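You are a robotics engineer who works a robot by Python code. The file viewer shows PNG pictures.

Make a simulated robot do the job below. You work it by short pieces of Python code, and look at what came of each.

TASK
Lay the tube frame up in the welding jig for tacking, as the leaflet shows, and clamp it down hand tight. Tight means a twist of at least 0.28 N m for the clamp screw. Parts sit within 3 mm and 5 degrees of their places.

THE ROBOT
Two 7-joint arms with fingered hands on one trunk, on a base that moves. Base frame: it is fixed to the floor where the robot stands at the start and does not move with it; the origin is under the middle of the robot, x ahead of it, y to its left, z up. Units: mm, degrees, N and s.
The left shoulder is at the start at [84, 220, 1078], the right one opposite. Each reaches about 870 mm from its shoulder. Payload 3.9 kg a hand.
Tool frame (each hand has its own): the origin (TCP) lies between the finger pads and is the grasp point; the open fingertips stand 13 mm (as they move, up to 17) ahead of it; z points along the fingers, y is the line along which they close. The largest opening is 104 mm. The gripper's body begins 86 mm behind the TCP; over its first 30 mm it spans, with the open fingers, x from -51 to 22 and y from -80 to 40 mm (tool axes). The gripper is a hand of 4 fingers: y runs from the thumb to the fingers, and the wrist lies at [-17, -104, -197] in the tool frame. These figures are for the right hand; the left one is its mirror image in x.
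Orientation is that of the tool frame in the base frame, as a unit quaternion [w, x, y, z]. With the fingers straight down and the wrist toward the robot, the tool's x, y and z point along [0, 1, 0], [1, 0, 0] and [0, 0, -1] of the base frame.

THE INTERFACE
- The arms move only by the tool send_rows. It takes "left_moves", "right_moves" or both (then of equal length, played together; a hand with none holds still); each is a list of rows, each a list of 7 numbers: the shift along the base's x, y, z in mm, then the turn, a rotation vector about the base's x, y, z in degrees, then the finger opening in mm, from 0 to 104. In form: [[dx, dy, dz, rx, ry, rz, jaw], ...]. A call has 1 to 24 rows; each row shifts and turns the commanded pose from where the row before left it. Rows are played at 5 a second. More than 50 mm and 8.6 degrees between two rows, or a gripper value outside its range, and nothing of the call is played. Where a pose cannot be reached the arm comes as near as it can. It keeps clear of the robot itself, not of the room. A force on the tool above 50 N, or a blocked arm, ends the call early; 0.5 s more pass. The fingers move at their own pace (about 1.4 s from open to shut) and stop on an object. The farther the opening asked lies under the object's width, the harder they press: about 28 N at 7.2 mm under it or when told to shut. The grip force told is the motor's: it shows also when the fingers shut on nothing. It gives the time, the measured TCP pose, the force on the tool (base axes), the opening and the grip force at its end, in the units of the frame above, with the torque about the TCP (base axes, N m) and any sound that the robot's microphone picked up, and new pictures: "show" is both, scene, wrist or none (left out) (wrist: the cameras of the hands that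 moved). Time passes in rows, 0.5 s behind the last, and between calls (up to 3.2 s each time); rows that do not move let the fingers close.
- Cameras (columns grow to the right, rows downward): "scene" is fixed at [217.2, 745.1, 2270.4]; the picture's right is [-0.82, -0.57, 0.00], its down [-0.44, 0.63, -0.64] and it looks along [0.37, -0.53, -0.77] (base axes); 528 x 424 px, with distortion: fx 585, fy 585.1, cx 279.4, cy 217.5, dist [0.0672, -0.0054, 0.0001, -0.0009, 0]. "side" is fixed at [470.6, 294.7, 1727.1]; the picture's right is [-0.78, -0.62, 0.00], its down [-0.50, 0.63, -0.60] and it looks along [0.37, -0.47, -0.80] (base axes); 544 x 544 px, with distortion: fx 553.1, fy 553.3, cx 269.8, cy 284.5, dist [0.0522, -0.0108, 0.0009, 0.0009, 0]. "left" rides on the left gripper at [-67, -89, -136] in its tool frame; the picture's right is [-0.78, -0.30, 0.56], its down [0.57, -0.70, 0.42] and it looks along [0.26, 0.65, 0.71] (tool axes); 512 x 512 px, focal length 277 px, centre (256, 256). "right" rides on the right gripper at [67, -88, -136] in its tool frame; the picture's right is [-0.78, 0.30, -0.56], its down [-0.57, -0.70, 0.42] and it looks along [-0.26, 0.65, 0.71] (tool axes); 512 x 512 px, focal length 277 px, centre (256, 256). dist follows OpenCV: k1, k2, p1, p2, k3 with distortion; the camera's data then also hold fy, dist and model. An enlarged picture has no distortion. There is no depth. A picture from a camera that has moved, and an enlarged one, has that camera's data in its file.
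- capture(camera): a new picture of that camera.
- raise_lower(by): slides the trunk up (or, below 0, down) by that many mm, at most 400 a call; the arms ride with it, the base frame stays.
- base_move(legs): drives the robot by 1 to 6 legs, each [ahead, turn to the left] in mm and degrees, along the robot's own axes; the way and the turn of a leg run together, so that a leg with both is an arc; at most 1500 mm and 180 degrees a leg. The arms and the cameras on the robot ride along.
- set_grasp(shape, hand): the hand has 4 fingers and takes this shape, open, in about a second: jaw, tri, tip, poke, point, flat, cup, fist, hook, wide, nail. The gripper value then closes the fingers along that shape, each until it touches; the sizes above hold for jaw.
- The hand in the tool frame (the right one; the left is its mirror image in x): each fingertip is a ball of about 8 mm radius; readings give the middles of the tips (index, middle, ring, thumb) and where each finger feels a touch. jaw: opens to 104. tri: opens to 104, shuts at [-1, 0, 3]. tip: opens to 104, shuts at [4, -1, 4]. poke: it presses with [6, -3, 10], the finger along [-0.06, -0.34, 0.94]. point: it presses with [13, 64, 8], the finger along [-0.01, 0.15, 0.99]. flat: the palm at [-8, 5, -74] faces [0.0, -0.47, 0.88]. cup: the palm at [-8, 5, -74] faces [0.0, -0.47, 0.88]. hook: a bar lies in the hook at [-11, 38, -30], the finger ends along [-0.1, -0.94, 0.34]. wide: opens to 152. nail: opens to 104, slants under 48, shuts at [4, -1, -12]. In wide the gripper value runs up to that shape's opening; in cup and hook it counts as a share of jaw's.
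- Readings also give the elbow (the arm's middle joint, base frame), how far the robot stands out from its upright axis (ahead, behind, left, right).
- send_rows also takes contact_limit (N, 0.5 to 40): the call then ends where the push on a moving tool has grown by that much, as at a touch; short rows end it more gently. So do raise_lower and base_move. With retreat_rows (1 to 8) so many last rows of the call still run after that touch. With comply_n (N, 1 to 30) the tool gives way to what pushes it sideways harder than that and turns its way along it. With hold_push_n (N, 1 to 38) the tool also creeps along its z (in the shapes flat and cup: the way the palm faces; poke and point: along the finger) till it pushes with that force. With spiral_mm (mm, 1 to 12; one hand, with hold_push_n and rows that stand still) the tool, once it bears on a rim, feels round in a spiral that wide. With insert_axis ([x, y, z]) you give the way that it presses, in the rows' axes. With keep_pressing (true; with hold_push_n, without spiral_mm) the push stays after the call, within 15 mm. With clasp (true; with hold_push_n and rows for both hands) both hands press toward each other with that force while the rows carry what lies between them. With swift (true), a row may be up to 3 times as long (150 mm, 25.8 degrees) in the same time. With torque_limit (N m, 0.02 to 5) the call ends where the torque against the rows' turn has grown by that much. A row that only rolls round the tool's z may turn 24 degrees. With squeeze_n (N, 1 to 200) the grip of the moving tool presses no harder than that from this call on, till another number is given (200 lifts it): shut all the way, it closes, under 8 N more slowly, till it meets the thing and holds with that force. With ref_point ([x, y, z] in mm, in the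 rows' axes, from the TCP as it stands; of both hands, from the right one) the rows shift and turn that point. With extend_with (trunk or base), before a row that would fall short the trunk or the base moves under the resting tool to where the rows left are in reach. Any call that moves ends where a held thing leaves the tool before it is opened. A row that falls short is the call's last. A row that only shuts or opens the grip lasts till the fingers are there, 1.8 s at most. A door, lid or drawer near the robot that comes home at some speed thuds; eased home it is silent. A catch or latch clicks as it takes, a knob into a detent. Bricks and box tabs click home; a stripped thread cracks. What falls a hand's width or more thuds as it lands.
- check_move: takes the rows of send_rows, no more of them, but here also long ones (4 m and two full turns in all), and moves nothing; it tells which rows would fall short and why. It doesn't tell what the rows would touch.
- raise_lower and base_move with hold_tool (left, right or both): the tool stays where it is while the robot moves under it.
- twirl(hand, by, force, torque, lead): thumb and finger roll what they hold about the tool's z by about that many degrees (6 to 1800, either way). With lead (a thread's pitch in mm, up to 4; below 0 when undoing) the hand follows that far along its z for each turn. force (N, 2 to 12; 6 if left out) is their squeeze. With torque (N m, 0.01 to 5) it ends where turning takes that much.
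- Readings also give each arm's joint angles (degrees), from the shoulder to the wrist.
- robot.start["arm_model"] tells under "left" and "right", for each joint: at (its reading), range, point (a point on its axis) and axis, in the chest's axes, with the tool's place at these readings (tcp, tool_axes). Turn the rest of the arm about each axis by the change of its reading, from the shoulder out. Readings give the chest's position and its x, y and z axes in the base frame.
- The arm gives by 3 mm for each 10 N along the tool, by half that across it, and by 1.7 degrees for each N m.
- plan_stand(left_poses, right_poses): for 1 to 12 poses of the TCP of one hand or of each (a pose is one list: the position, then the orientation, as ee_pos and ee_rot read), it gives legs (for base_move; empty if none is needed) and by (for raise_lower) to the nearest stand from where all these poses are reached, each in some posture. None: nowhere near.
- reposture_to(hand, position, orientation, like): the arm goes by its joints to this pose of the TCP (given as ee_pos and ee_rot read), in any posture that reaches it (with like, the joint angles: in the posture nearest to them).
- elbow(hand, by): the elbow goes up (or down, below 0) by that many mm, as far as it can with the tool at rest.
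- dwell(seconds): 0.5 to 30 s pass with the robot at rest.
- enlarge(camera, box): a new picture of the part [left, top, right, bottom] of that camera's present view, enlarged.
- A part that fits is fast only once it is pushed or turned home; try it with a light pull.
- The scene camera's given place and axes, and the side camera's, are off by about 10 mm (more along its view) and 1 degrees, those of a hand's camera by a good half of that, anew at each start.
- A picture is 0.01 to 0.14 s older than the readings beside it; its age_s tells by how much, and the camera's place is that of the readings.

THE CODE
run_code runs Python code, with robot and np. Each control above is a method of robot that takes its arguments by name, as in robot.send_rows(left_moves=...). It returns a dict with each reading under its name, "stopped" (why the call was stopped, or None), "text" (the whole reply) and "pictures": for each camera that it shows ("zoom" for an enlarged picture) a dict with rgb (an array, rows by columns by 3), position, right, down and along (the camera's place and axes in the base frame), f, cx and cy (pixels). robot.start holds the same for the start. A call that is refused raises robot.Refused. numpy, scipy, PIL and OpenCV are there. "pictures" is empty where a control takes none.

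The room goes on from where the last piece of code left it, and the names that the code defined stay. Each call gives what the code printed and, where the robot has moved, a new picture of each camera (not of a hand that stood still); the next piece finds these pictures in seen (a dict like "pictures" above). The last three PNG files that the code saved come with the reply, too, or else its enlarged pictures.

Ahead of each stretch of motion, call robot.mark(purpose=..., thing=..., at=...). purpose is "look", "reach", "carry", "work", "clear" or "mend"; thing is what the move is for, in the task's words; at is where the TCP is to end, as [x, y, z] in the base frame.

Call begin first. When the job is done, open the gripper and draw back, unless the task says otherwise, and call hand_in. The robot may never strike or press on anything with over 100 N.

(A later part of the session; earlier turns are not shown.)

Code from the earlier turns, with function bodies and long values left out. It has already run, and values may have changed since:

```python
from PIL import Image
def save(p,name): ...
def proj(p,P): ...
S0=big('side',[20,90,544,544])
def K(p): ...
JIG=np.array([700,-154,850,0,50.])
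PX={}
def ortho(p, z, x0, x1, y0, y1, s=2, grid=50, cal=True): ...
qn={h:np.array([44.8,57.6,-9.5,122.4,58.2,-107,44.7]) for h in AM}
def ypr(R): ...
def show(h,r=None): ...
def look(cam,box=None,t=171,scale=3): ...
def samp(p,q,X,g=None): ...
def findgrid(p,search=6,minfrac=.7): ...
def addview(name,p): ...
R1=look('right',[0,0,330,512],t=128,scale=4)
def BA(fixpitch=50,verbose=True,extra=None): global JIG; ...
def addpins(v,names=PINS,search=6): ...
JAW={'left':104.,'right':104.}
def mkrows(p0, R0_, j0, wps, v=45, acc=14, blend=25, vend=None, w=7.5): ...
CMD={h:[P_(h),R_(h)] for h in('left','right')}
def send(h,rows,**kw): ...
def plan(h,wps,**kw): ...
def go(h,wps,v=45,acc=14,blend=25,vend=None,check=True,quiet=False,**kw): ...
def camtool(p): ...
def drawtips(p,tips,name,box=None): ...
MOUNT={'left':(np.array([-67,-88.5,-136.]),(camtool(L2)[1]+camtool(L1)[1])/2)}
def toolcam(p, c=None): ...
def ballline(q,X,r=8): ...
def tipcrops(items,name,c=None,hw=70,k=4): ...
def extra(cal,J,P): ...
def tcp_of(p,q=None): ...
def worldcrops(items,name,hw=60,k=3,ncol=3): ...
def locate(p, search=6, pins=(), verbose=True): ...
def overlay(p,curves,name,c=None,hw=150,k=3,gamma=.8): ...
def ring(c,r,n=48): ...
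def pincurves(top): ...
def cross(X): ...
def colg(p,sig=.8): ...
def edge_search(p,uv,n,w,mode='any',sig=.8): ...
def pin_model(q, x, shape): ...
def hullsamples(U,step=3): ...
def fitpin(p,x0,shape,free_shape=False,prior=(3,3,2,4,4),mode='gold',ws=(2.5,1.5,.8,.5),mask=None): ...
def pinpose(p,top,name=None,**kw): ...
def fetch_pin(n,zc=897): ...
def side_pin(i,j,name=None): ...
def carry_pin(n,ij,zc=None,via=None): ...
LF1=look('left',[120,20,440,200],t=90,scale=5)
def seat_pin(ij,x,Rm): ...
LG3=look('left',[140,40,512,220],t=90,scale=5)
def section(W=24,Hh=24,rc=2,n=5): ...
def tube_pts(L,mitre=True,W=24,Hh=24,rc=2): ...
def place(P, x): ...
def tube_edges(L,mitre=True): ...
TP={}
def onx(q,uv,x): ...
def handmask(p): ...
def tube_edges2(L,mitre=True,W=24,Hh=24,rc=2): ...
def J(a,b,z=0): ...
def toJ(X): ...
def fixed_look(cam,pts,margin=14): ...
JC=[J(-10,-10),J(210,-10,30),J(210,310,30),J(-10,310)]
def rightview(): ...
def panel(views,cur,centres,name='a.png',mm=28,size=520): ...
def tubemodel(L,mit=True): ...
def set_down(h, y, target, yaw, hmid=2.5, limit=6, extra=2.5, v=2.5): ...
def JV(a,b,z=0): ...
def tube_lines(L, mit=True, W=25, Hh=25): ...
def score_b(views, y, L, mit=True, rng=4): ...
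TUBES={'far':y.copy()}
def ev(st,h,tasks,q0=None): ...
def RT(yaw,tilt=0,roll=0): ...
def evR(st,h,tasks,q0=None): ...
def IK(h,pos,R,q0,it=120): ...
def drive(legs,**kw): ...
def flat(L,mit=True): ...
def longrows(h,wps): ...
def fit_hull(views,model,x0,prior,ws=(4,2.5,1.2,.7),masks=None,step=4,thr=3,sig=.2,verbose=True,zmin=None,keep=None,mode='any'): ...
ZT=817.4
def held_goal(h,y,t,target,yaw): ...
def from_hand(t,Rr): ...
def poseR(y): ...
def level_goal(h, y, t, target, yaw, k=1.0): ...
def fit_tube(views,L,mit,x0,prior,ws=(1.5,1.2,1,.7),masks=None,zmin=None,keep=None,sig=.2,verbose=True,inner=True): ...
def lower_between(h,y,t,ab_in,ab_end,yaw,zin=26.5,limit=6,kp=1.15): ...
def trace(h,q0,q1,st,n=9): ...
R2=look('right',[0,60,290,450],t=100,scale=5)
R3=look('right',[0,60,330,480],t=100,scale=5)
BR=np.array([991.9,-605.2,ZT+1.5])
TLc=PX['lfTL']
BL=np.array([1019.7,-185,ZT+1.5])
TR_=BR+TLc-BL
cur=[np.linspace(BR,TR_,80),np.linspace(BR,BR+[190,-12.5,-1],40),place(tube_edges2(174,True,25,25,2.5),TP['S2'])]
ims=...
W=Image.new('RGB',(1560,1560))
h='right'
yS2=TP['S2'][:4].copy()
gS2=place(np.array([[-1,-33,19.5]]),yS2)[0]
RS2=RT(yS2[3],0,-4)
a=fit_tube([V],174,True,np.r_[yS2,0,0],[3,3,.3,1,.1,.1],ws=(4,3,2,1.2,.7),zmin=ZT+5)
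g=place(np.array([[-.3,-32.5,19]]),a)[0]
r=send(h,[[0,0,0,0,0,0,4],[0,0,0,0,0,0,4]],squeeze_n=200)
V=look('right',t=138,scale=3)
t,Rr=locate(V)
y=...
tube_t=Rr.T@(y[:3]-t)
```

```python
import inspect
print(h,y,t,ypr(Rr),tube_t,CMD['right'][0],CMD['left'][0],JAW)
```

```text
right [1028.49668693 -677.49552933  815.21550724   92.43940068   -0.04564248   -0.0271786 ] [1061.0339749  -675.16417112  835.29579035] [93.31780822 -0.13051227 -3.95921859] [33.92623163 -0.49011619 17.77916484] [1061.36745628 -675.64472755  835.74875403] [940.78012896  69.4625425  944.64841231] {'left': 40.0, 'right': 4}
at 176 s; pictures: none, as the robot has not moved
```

```python
h='right'
CMD[h]=[t.copy(),Rr.copy()]
e,Rg=level_goal(h,y,t,J(100,23,35),JIG[3]+90)
print(e,ypr(Rg))
c=CMD[h][0].copy()
wps=[(c+[-3,-2,15],CMD[h][1]),(c+[-15,-10,48],),(np.array([930,-640,925.]),),(e+[15,-90,22],Rg),(e+[0,0,6],Rg),(e,)]
print(robot.check_move(right_moves=longrows(h,[(w[0],Rg) for w in wps]))['text'])
rows=plan(h,wps);print(len(rows))
print(CMD['left'][0], e)
```

```text
[ 829.29541426 -180.22543105  904.45575578] [87.58836557 -0.13092893 -3.93204312]
every row is in reach
right fingertips at the last pose, as now bent (base frame): [[820.0, -164.0, 902.0], [839.0, -165.0, 904.0], [859.0, -165.0, 909.0], [827.0, -201.0, 905.0]]
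18
[940.78012896  69.4625425  944.64841231] [ 829.29541426 -180.22543105  904.45575578]
at 176 s; pictures: scene, side
```

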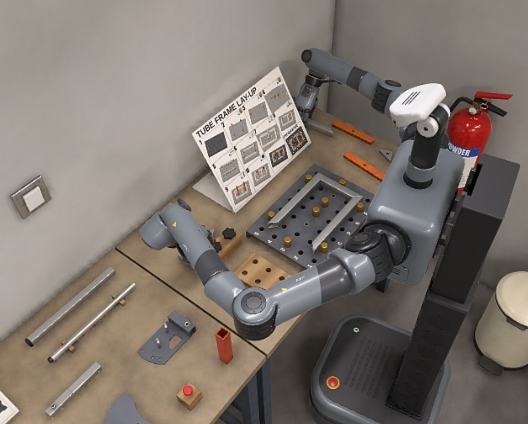

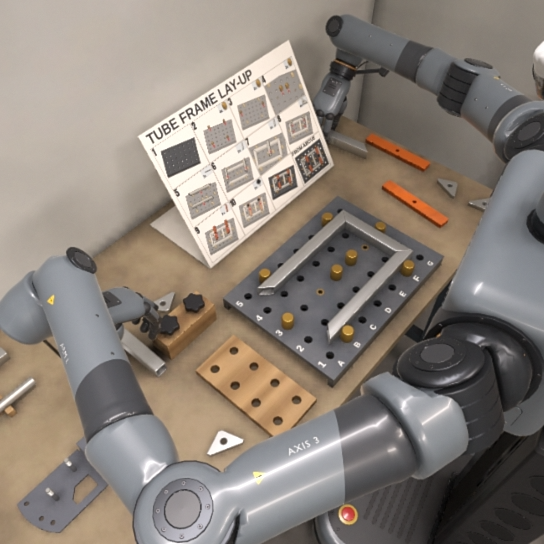

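```python
robot.mark(purpose='carry',thing='second short tube',at=[float(v) for v in (e-[0,0,35]).round()])
r=go(h,wps)
V1=look('right',t=138);t,Rr=locate(V1)
y0=from_hand(t,Rr);print(toJ(y0),y0[3:])
V2=look('left',t=138);locate(V2)
V3=fixed_look('side',JC)
y=fit_tube([V1,V2,V3],174,True,y0,[2,2,2,1.5,2,4],ws=(3,2,1.5,1,.7))
cur=[place(c,y) for c in tube_edges2(174,True,25,25,2.5)]
panel([V1,V2,V3],cur,[y[:3]+[0,0,12]],mm=105,size=640)
```

```text
t=179.7 right pos [ 827.8 -181.   906.5] ypr [87.93  0.27 -3.9 ] F [0.5, -0.1, -1.3] T [-0.01, -0.05, -0.01] gap 17.4 grip 27.5 stop None
    right_fingertips: [[8.0, 15.6, 3.8], [-10.9, 15.2, 3.7], [-31.0, 15.7, 0.1], [0.0, -19.1, 2.5]]
    right_touch: [[7.9, 11.2, 3.6], [-11.3, 10.9, 4.2], [-31.1, 9.5, 0.4], [0.3, -13.8, 1.1]]
    right_joint angles: [39.3, 52.8, -54.5, 137.5, 58.3, -64.2, 2.6]
    right joints allow a turn about the tool's z of: [90.0, -200.0]
located: n 4 rms px 0.11 own [-0.02 -0.01 -0.06  0.21  3.56 -1.56] sd [0.27 0.29 0.2 ] tcp [ 830.35 -180.96  904.95] ypr [87.92  0.15 -3.95] tcp-cmd [ 1.06 -0.73  0.5 ]
[101.1137717   23.96000357  35.49139537] [87.0421862   0.2391891  -0.01972481]
located: n 8 rms px 0.09 own [-0.1  -0.03  0.04 -1.82  2.43 -0.76] sd [0.41 0.32 0.42] tcp [941.36  69.7  943.83] ypr [-92.65   0.08   0.02] tcp-cmd [ 0.58  0.24 -0.82]
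tube J [102.57  24.18  33.97] yaw 89.19 roll,pitch [ 1.65 -4.42] sd [0.06 0.08 0.07 0.07 0.26 0.07] inl [(259, 272), (179, 208), (207, 230)] cost 33.5
Traceback (most recent call last):
  File "code79", line 9, in <module>
    panel([V1,V2,V3],cur,[y[:3]+[0,0,12]],mm=105,size=640)
    ~~~~~^^^^^^^^^^^^^^^^^^^^^^^^^^^^^^^^^^^^^^^^^^^^^^^^^
  File "code46", line 19, in panel
    q=K(p);hw=int(mm*q['f']/((np.array(c)-q['position'])@q['along']));ims.append(overlay(p,cur,None,c=c,hw=hw,k=size/2/hw,gamma=.7))
                                                                                 ~~~~~~~^^^^^^^^^^^^^^^^^^^^^^^^^^^^^^^^^^^^^^^^^^^
  File "code23", line 29, in overlay
    for a in (pts-[u-hw,v-hw]+.5)*k: d.ellipse([a[0]-1,a[1]-1,a[0]+1,a[1]+1],fill=(0,255,0))
                                                ~^^^
IndexError: invalid index to scalar variable.
at 180 s; pictures: scene, right, side, 1880_zoom.png, 1881_zoom.png, 1882_zoom.png
```

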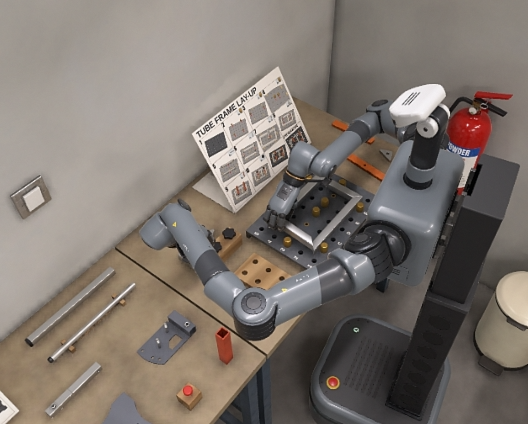

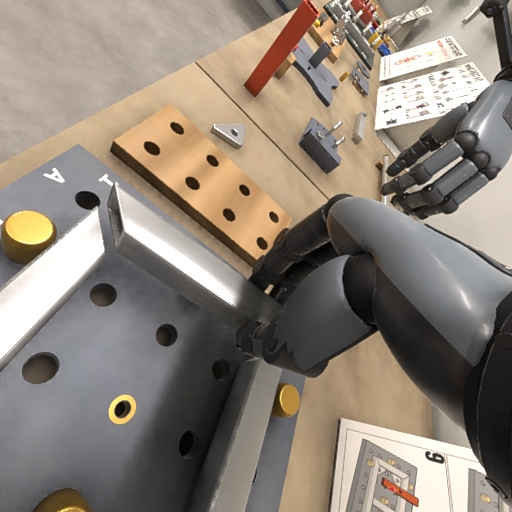

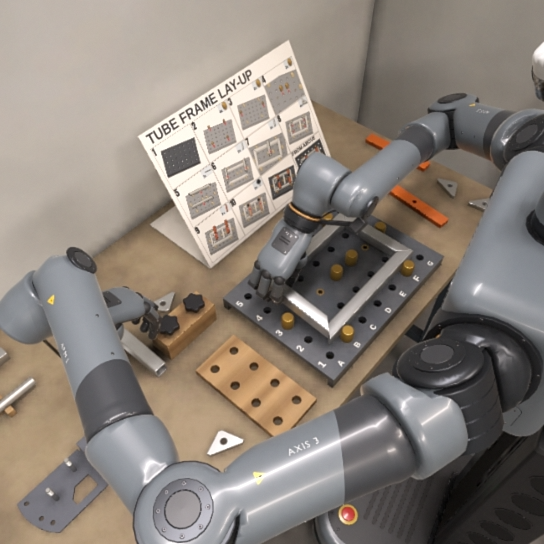

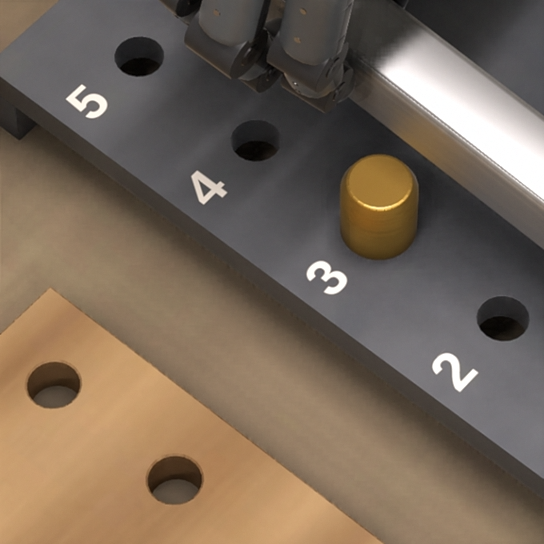

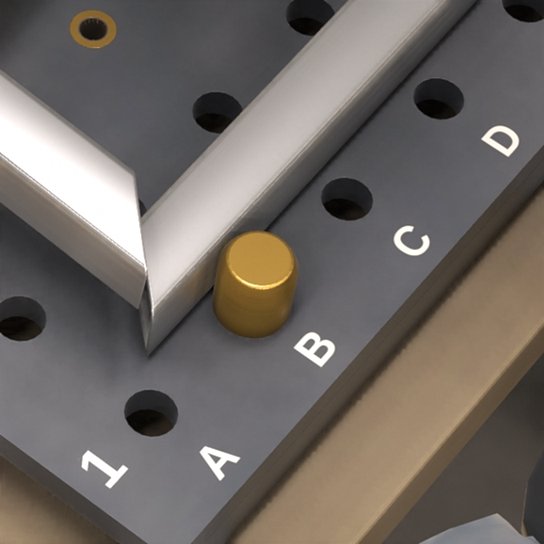

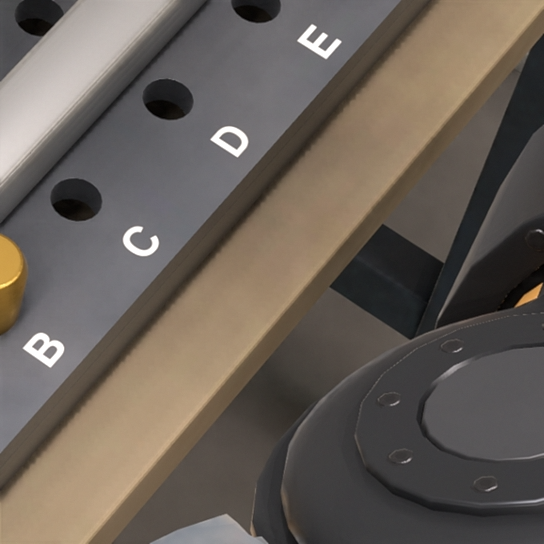

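```python
cur=place(tube_edges2(174,True,25,25,2.5),y) if not isinstance(tube_edges2(174,True,25,25,2.5),list) else [place(c,y) for c in tube_edges2(174,True,25,25,2.5)]
try:
    panel([V1,V2,V3],[cur],[y[:3]+[0,0,12]],mm=105,size=640)
except Exception as ex: print(ex)
e1,Rg=level_goal(h,y,t,J(100,23.7,0),JIG[3]+90,1.15);print(e1,ypr(Rg),toJ(e1))
```

```text
[ 829.60241699 -180.07335306  868.14147133] [88.23396699 -0.27331994  1.14275477] [132.91479493  21.88628003  18.75052906]
at 180 s; pictures: a.png
```

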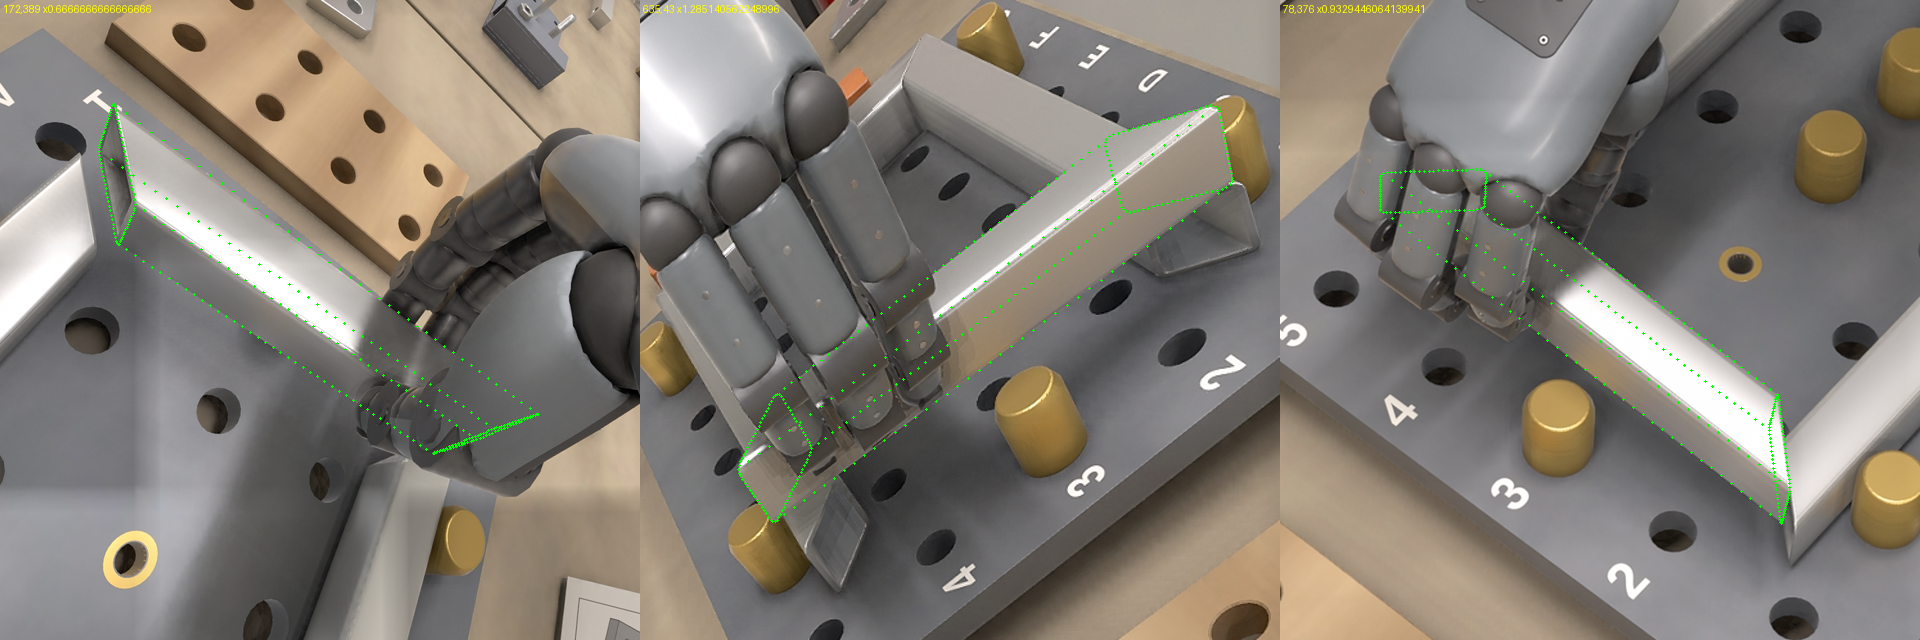

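```python
CMD[h][0]=t.copy()
r=lower_between(h,y,t,(100,23.7),(100,24.8),JIG[3]+90)
V1=look('right',t=138);t2,Rr2=locate(V1)
V2=look('left',t=138);locate(V2)
V3=fixed_look('side',JC)
y2=fit_tube([V1,V2,V3],174,True,np.r_[J(100,24.8,0),JIG[3]+90,0,0],[2,2,2,1.5,2,2],ws=(2,1.5,1,.7),zmin=JIG[2]+3)
panel([V1,V2,V3],[place(tube_edges2(174,True,25,25,2.5),y2)],[y2[:3]+[0,0,12]],mm=105,size=640)
```

```text
t=182.1 right pos [ 826.  -180.5  870. ] ypr [88.51 -0.44  1.15] F [0.0, -0.9, 2.4] T [0.01, -0.09, -0.01] gap 17.7 grip 28.0 stop None
    right_fingertips: [[8.0, 15.6, 3.8], [-11.6, 15.4, 3.0], [-31.0, 15.7, 0.1], [0.0, -19.1, 2.5]]
    right_touch: [[8.2, 11.0, 4.3], [-10.7, 11.6, 2.5], [-31.4, 9.8, 0.1], [-0.1, -13.4, 2.0]]
    right_joint angles: [36.6, 51.7, -56.0, 132.6, 61.4, -60.5, -1.9]
    right joints allow a turn about the tool's z of: [110.0, -200.0]
located: n 4 rms px 0.08 own [-0.01 -0.01 -0.06  0.24  1.86 -0.75] sd [0.23 0.24 0.16] tcp [ 829.07 -181.43  868.21] ypr [88.41 -0.41  0.94] tcp-cmd [-0.47 -0.26  2.57]
located: n 8 rms px 0.11 own [-0.1  -0.04  0.03 -1.76  2.46 -0.82] sd [0.44 0.35 0.41] tcp [941.    69.71 944.14] ypr [-92.64   0.08   0.05] tcp-cmd [ 0.22  0.25 -0.51]
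tube J [99.64 24.89 -0.16] yaw 89.72 roll,pitch [0.33 0.02] sd [0.08 0.14 0.09 0.08 0.44 0.09] inl [(151, 153), (86, 105), (120, 136)] cost 17.6
at 182 s; pictures: scene, right, side, a.png
```

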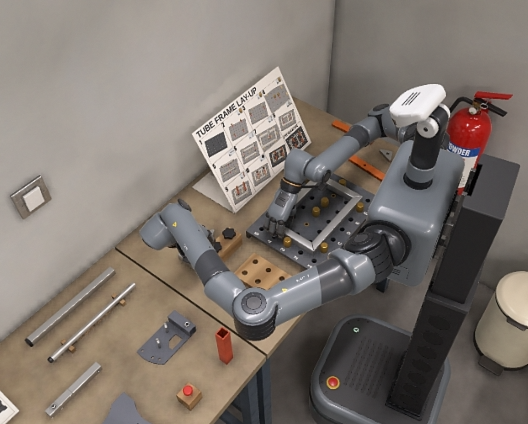

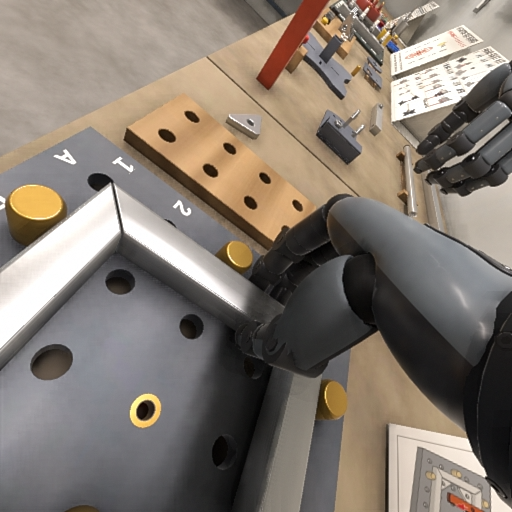

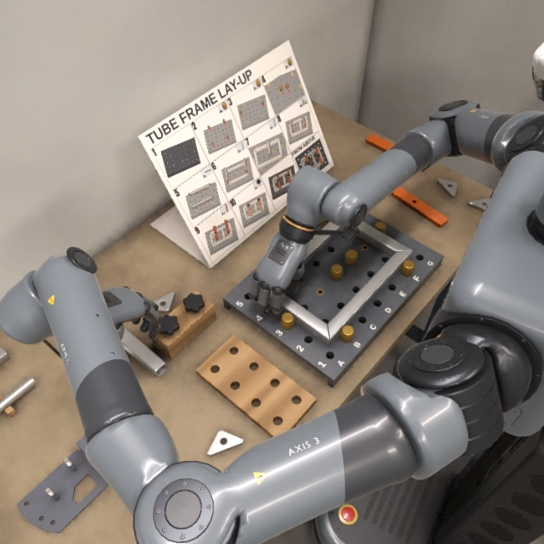

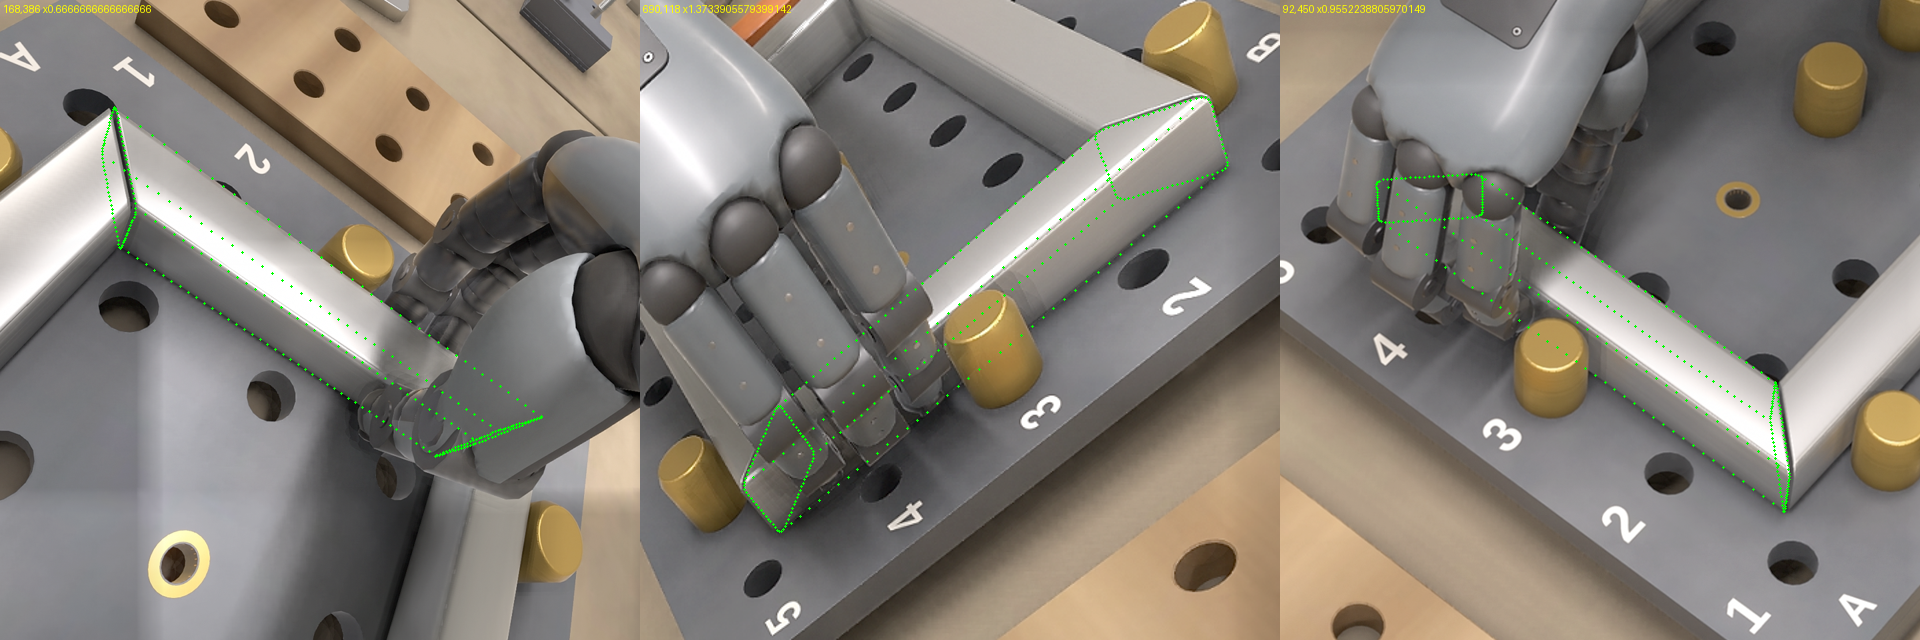

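```python
TUBES['A']=y2.copy()
LX1=V2
print(TP['X'],PX)
SX=fixed_look('side',[[1060,80,817],[920,80,817],[920,-110,890],[1070,-110,890],[720,120,817],[720,40,817]])
yX=fit_tube([LX1,SX],124,False,np.r_[990.2,46.8,ZT,86.75,0,0],[3,3,.7,2,.2,.2],ws=(2,1.5,1,.7),zmin=ZT+3)
print(yX)
panel([LX1,SX],[place(tube_edges2(124,False,25,25,2.5),yX)],[yX[:3]+[0,-30,12]],mm=115,size=800)
save(LX1['rgb'],'b.png') if False else Image.fromarray(LX1['rgb']).save('b.png')
Image.fromarray(SX['rgb']).save('c.png')
```

```text
[990.22091461  46.81541635 817.3075372   86.74571481 123.82023918] {'p00': array([701.76440848,  -0.50320857, 858.7127082 ]), 'p01': array([751.75566801,  -3.36048707, 858.71096335]), 'p02': array([801.63713699,  -6.25364727, 858.70789707]), 'p03': array([851.48666438,  -9.08032304, 858.75468194]), 'p10': array([698.87061391, -50.45114245, 858.71257726]), 'p11': array([748.84189903, -53.34405715, 858.70550509]), 'p12': array([798.75837736, -56.20525699, 858.71038865]), 'p13': array([848.61705487, -59.02800715, 858.71699885]), 'g1': array([753.70283485,  80.92926934, 827.46984919]), 'g2': array([1031.7979336 ,  -58.00524448,  827.51141942]), 'g3': array([ 736.15293337, -700.29992294,  827.52002693]), 'g4': array([ 648.35193332, -694.03106494,  827.51025393]), 'b1': array([ 773.59703425, -602.95893838,  830.29442486]), 'b2': array([ 890.19905838, -726.53498323,  834.80391698]), 'nut': array([873.05929779, 224.94589923, 853.31918375]), 'lfTL': array([1167.47731918, -194.25569398, 1082.31562408]), 'lfB': array([1209.01106384, -196.79367981,  819.19727846]), 'rk': array([677.94055843,  25.28874405, 832.89661289]), 'blk': array([982.82208894,  17.95489429, 868.46368159]), 'jA1': array([ 671.98956153, -115.22932576,  835.45823219]), 'jA5': array([ 933.5558594 , -129.01503946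,  848.67220346])}
tube J [ 279.94 -214.02  -31.75] yaw 89.94 roll,pitch [0.02 0.17] sd [0.17 0.14 0.34 0.09 0.19 0.16] inl [(61, 68), (113, 116)] cost 6.0
[989.92512678  47.00640869 817.64524795  86.64533937   0.02460362   0.1742431 ]
at 182 s; pictures: a.png, b.png, c.png
```

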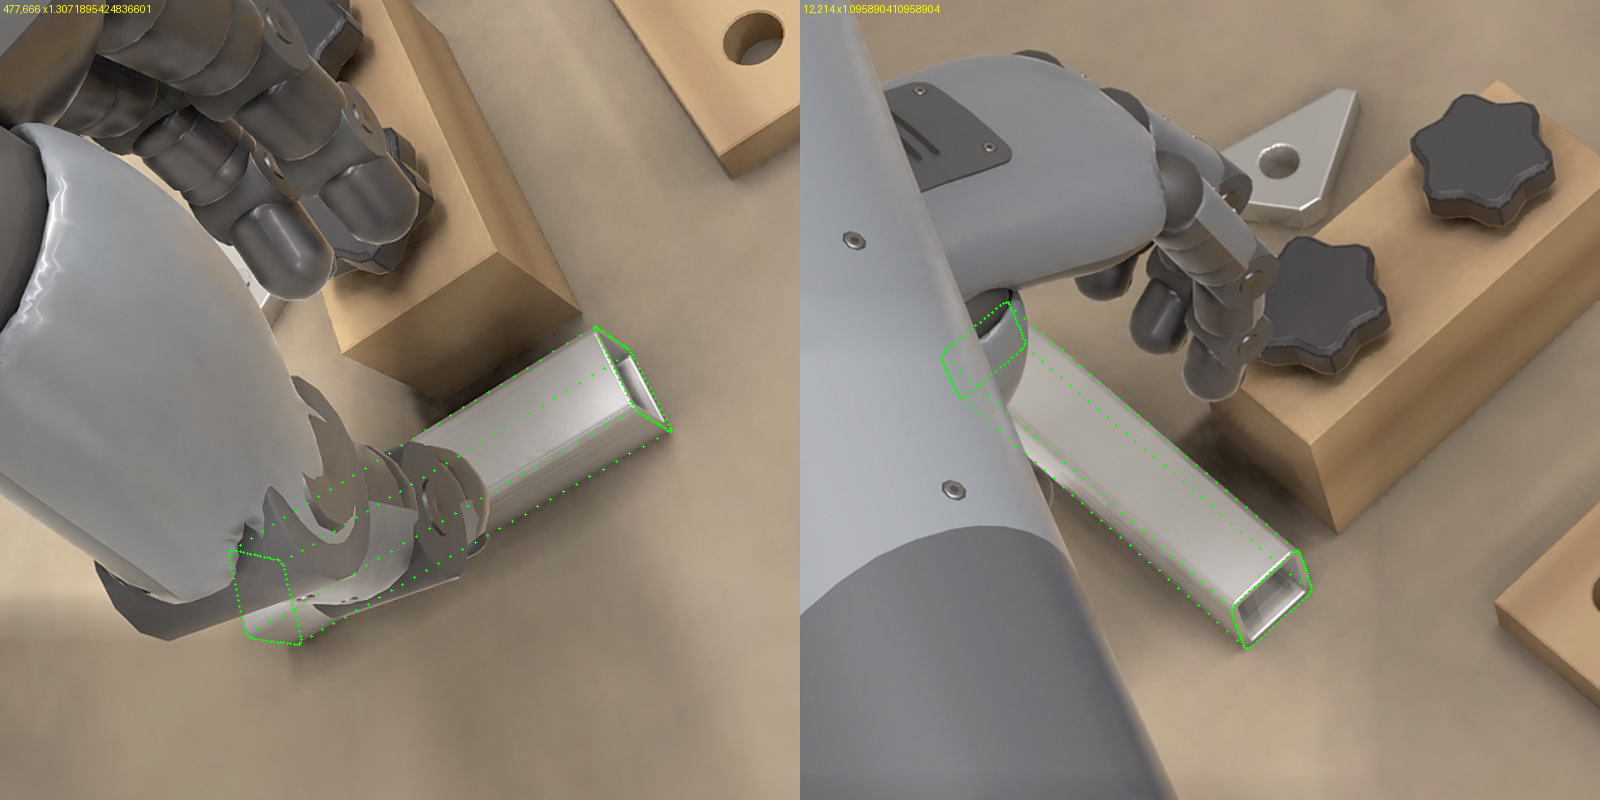

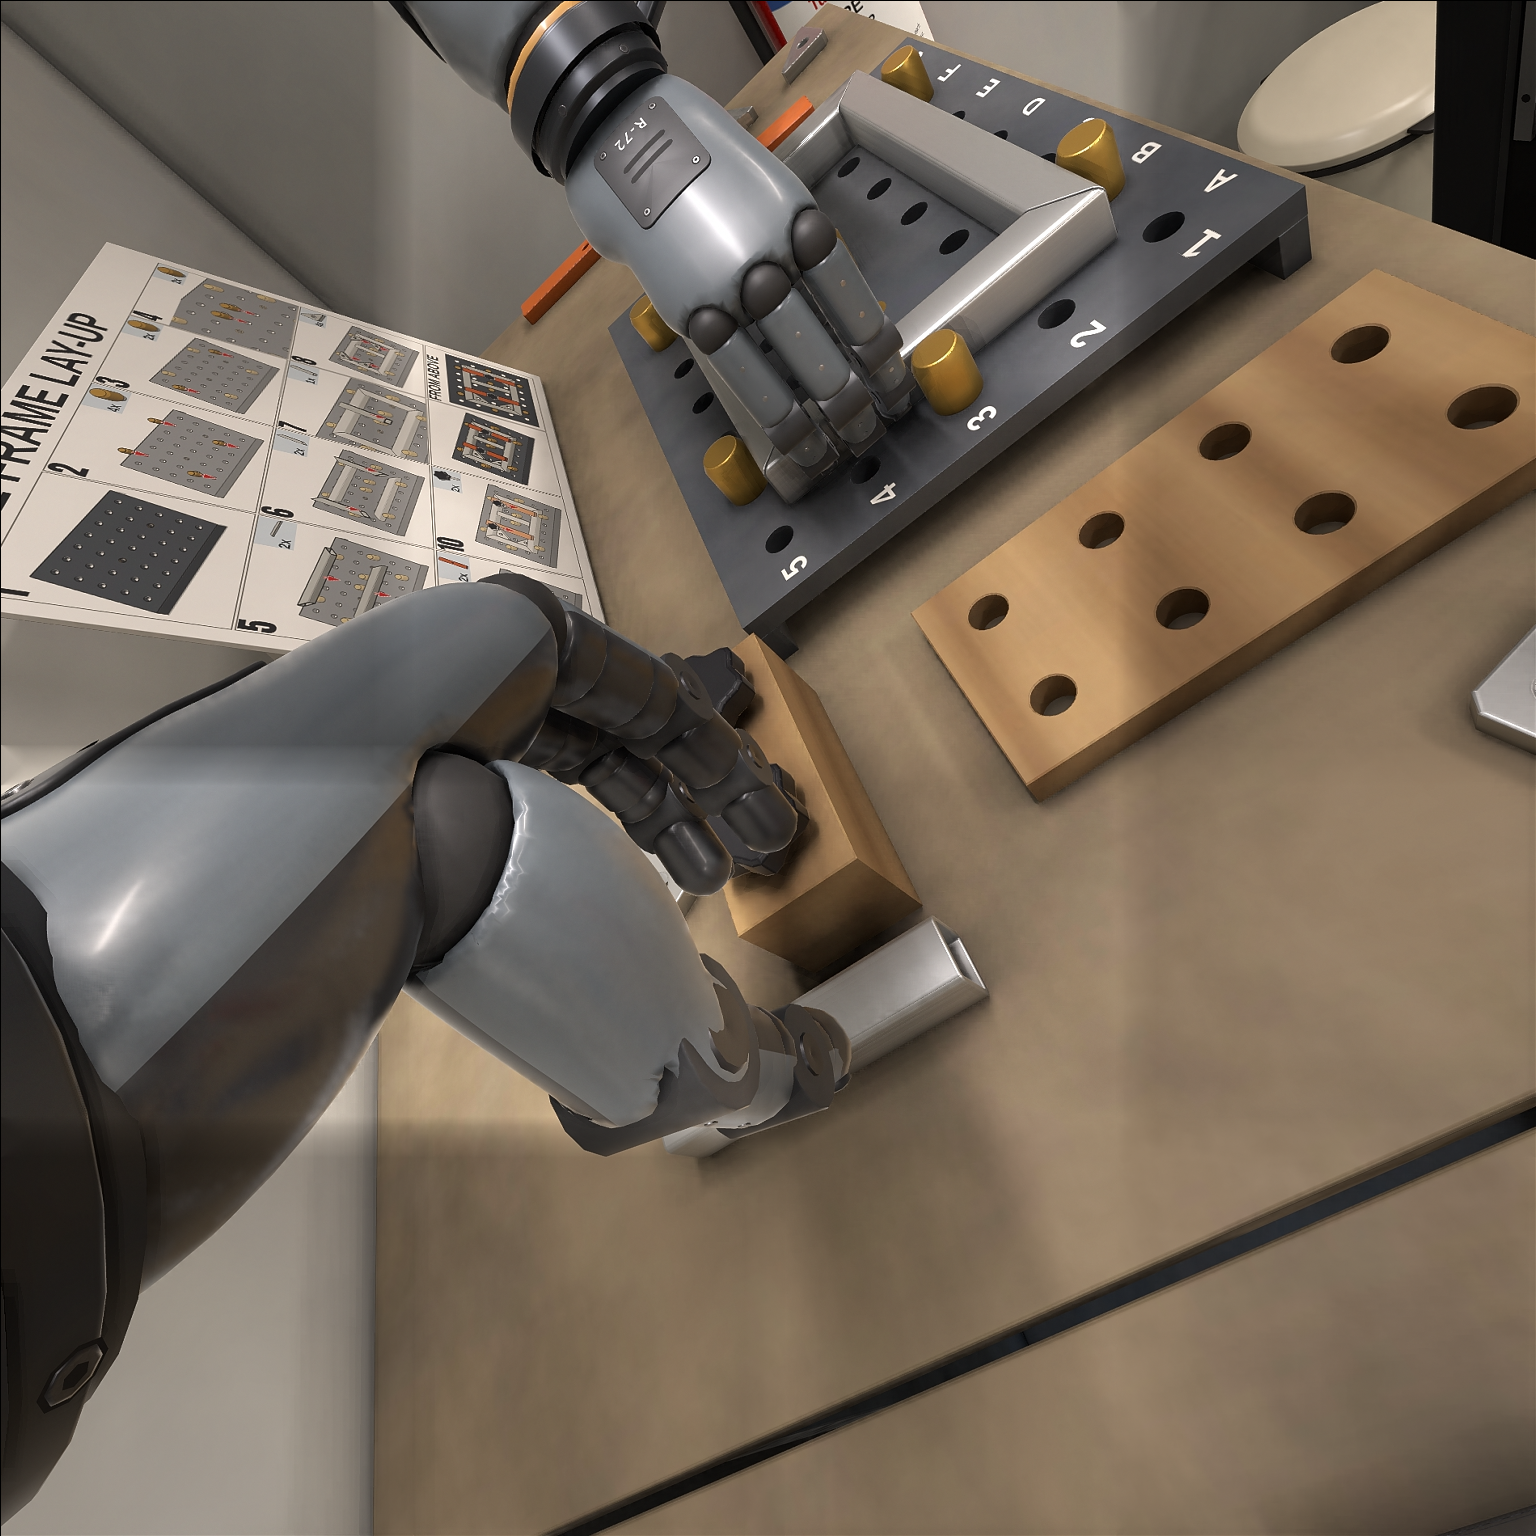

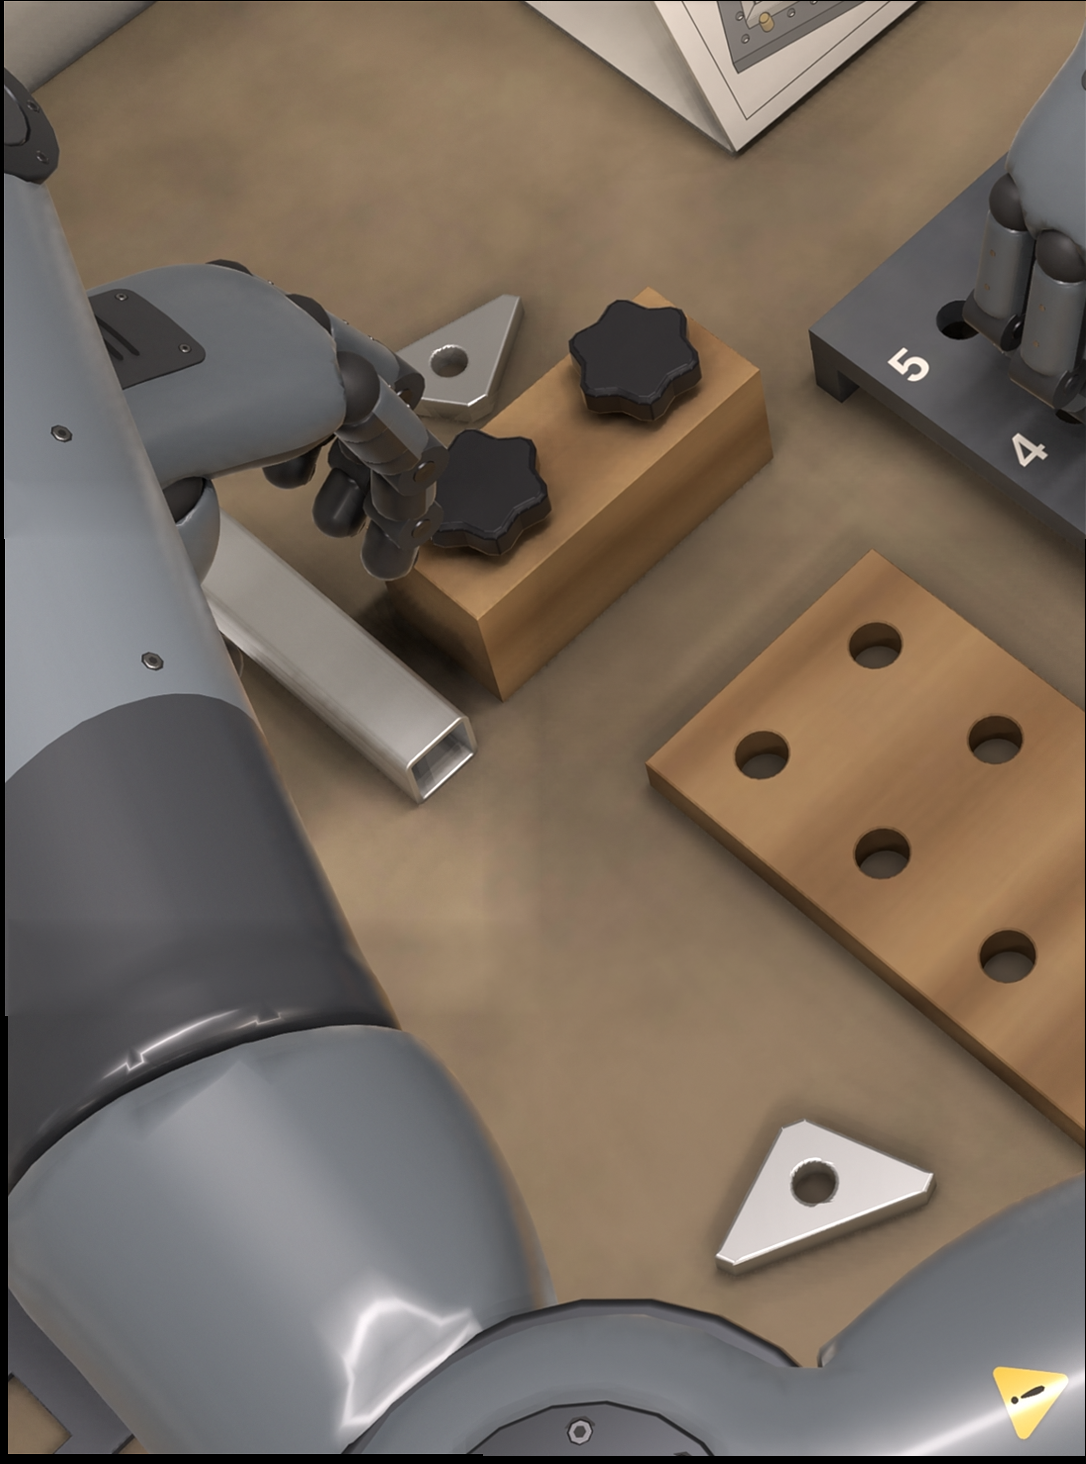

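```python
o=ortho(SX,827.5,714,794,41,121,10,10)
o.save('a.png') if hasattr(o,'save') else Image.fromarray(o).save('a.png')
print(qn)
```

```text
{'left': array([  44.8,   57.6,   -9.5,  122.4,   58.2, -107. ,   44.7]), 'right': array([  44.8,   57.6,   -9.5,  122.4,   58.2, -107. ,   44.7])}
at 182 s; pictures: a.png
```

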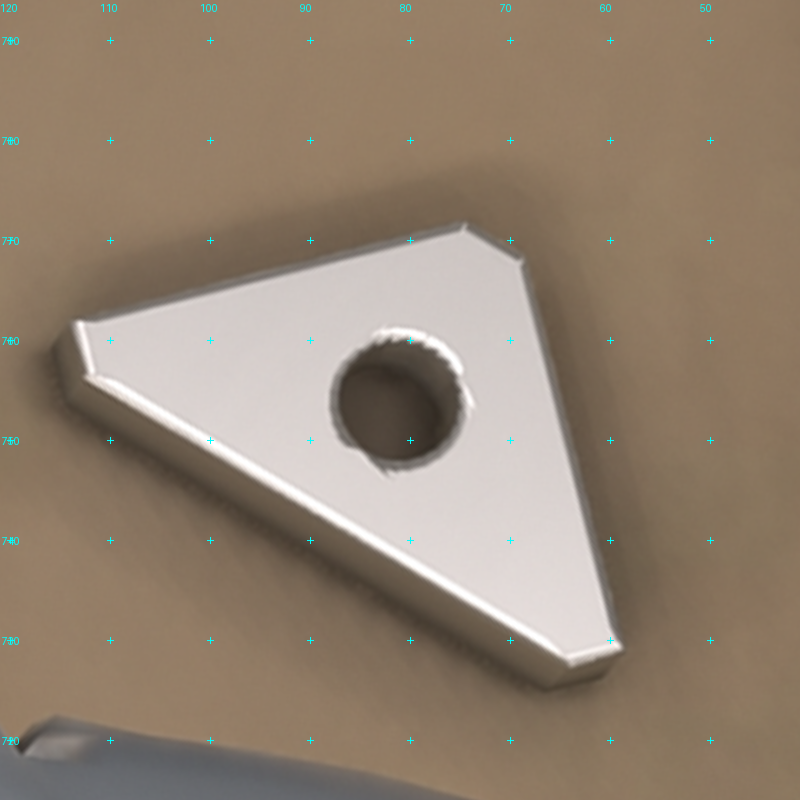

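```python
GS=dict(L=45.,c=5.,e=5.8,T=10.)
def gpoly(L=45.,c=5.,e=5.8):
    uv=np.array([[c,0],[L,0],[L,e],[e,L],[0,L],[0,c]]);d=(uv[:,0]+uv[:,1])/2**.5;w=(uv[:,0]-uv[:,1])/2**.5
    return np.c_[19.7-d,w]
def gpts(L=45.,c=5.,e=5.8,T=10.,ch=.6):
    P=gpoly(L,c,e);Q=P-ch*(P-P.mean(0))/np.linalg.norm(P-P.mean(0),axis=1)[:,None]*1.1
    return np.r_[np.c_[P,np.full(6,ch)],np.c_[P,np.full(6,T-ch)],np.c_[Q,np.full(6,T)],np.c_[Q,np.zeros(6)]]
def gedges():
    P=gpoly(GS['L'],GS['c'],GS['e'])
    dens=np.concatenate([np.linspace(P[i],P[(i+1)%6],max(2,int(np.linalg.norm(P[i]-P[(i+1)%6])/1.5)),endpoint=False) for i in range(6)])
    a=np.linspace(0,6.283,20,endpoint=False)
    return np.r_[np.c_[dens,np.full(len(dens),GS['T'])],np.c_[dens[::3],np.zeros(len(dens[::3]))],np.c_[-2.7+6*np.cos(a),6*np.sin(a),np.full(20,GS['T'])]]
x=fit_hull([SX,V1],lambda x:place(gpts(*x[4:8]),x[:4]),[756,79.6,ZT,-31,45,5,5.8,10],[2,2,.5,3,1,1,1,.5],ws=(2,1.2,.7),step=2)
panel([SX,V1,LX1],[place(gedges(),x[:4])],[x[:3]+[0,0,5]],mm=45,size=520)
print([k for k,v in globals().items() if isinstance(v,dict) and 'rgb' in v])
```

```text
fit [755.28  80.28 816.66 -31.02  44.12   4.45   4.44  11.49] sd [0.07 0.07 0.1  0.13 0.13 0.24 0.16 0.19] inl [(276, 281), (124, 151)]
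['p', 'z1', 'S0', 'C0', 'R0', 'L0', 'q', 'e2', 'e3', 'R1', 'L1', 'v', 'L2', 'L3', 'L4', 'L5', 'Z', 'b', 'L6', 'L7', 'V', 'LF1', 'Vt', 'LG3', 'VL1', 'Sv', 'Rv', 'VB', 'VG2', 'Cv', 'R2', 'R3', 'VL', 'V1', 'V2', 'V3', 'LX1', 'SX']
at 182 s; pictures: a.png
```

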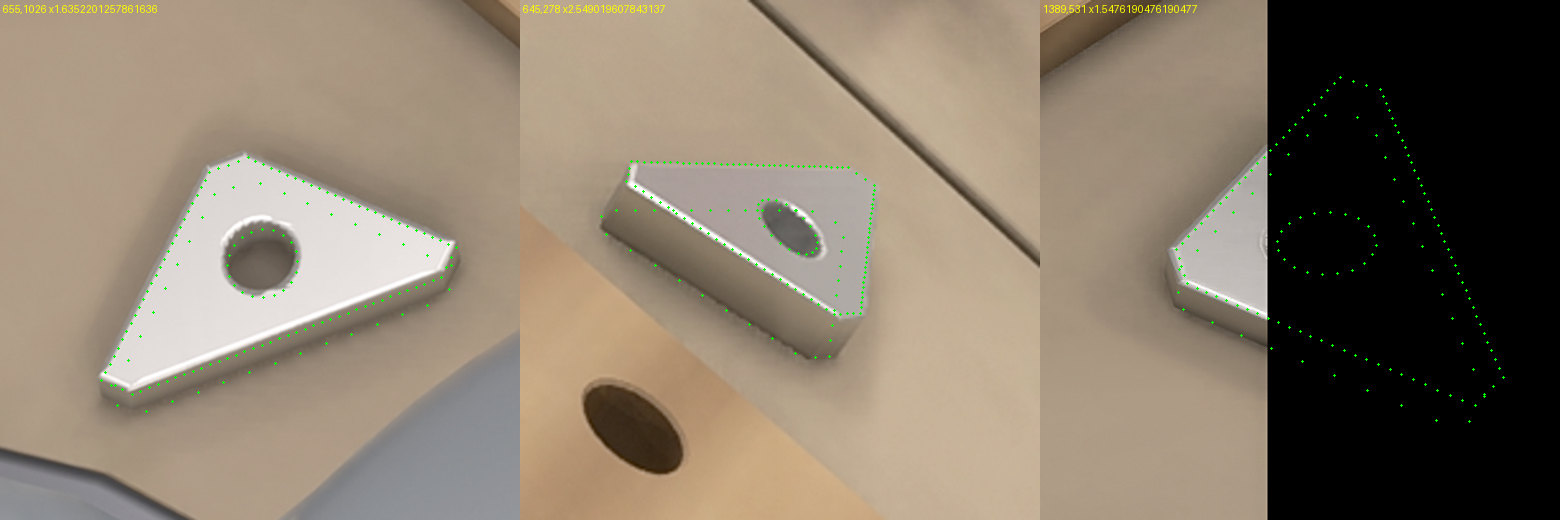

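```python
names=['S0','C0','R0','L0','R1','L1','L2','L3','L4','L5','L6','L7','LF1','Vt','LG3','VL1','Sv','Rv','VB','VG2','Cv','R2','R3','VL','V1','V2','V3','LX1','SX']
def visible(c,names=names,mg=25):
    out=[]
    for n in names:
        p=globals()[n]
        try: q=K(p)
        except Exception as ex: continue
        d=(np.array(c)-q['position'])@q['along']
        if d<30: continue
        uv=proj(q,np.array(c,float));H_,W_=p['rgb'].shape[:2];s=q['f']/d
        if mg*s<uv[0]<W_-mg*s and mg*s<uv[1]<H_-mg*s: out.append((n,round(s,1)))
    return out
for k in ['g1','g2','g3','g4','b1','b2']: print(k,visible(PX[k]))
def sheet(vs,cur,c,name='a.png',mm=42,size=400,n=5):
    ims=[]
    for p in vs:
        q=K(p);hw=int(mm*q['f']/((np.array(c)-q['position'])@q['along']));ims.append(overlay(p,cur,None,c=c,hw=hw,k=size/2/hw,gamma=.8))
    W=Image.new('RGB',(size*min(n,len(ims)),size*((len(ims)+n-1)//n)));[W.paste(im,(size*(i%n),size*(i//n))) for i,im in enumerate(ims)];W.save(name)
GS.update(L=45,c=5,e=5,T=12)
sheet([globals()[n] for n,s in visible(PX['g1'])],[place(gedges(),np.r_[755.6,80.1,ZT,-31])],x[:3]+[0,0,5])
```

```text
g1 [('S0', np.float64(3.6)), ('C0', np.float64(2.1)), ('R0', np.float64(2.6)), ('L0', np.float64(3.3)), ('L1', np.float64(2.8)), ('R2', np.float64(1.7)), ('R3', np.float64(1.8)), ('V1', np.float64(2.3)), ('SX', np.float64(3.6))]
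g2 [('S0', np.float64(3.0)), ('C0', np.float64(1.9)), ('R0', np.float64(1.7)), ('L0', np.float64(2.4)), ('L1', np.float64(2.0)), ('L2', np.float64(2.4)), ('L3', np.float64(2.6)), ('L4', np.float64(2.7)), ('L5', np.float64(3.1)), ('L6', np.float64(3.3)), ('L7', np.float64(3.3)), ('VL1', np.float64(2.8)), ('VB', np.float64(2.5)), ('VG2', np.float64(4.5)), ('R2', np.float64(1.6)), ('R3', np.float64(1.8)), ('VL', np.float64(2.2)), ('V1', np.float64(2.4)), ('V2', np.float64(2.2)), ('LX1', np.float64(2.2)), ('SX', np.float64(3.0))]
g3 [('S0', np.float64(2.6)), ('C0', np.float64(1.7)), ('R0', np.float64(1.8)), ('R1', np.float64(2.3)), ('LF1', np.float64(3.9)), ('Vt', np.float64(3.0)), ('LG3', np.float64(5.1)), ('R2', np.float64(3.8)), ('VL', np.float64(1.1)), ('V2', np.float64(1.1)), ('LX1', np.float64(1.1))]
g4 [('S0', np.float64(2.7)), ('C0', np.float64(1.7)), ('R0', np.float64(2.0)), ('LF1', np.float64(4.7)), ('VL', np.float64(1.2)), ('V2', np.float64(1.2)), ('LX1', np.float64(1.2))]
b1 [('S0', np.float64(2.6)), ('C0', np.float64(1.7)), ('R0', np.float64(1.8)), ('R1', np.float64(2.4)), ('LF1', np.float64(4.0)), ('Vt', np.float64(3.1)), ('LG3', np.float64(5.2)), ('Sv', np.float64(2.6)), ('Rv', np.float64(2.9)), ('Cv', np.float64(1.7)), ('R2', np.float64(3.2)), ('VL', np.float64(1.2)), ('V2', np.float64(1.2)), ('V3', np.float64(2.6)), ('LX1', np.float64(1.2))]
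b2 [('S0', np.float64(2.5)), ('C0', np.float64(1.7)), ('R0', np.float64(1.5)), ('R1', np.float64(1.9)), ('LF1', np.float64(3.1)), ('Vt', np.float64(2.2)), ('LG3', np.float64(3.7)), ('VB', np.float64(1.2)), ('R2', np.float64(3.4)), ('VL', np.float64(1.1)), ('V2', np.float64(1.1)), ('LX1', np.float64(1.1))]
at 182 s; pictures: a.png
```

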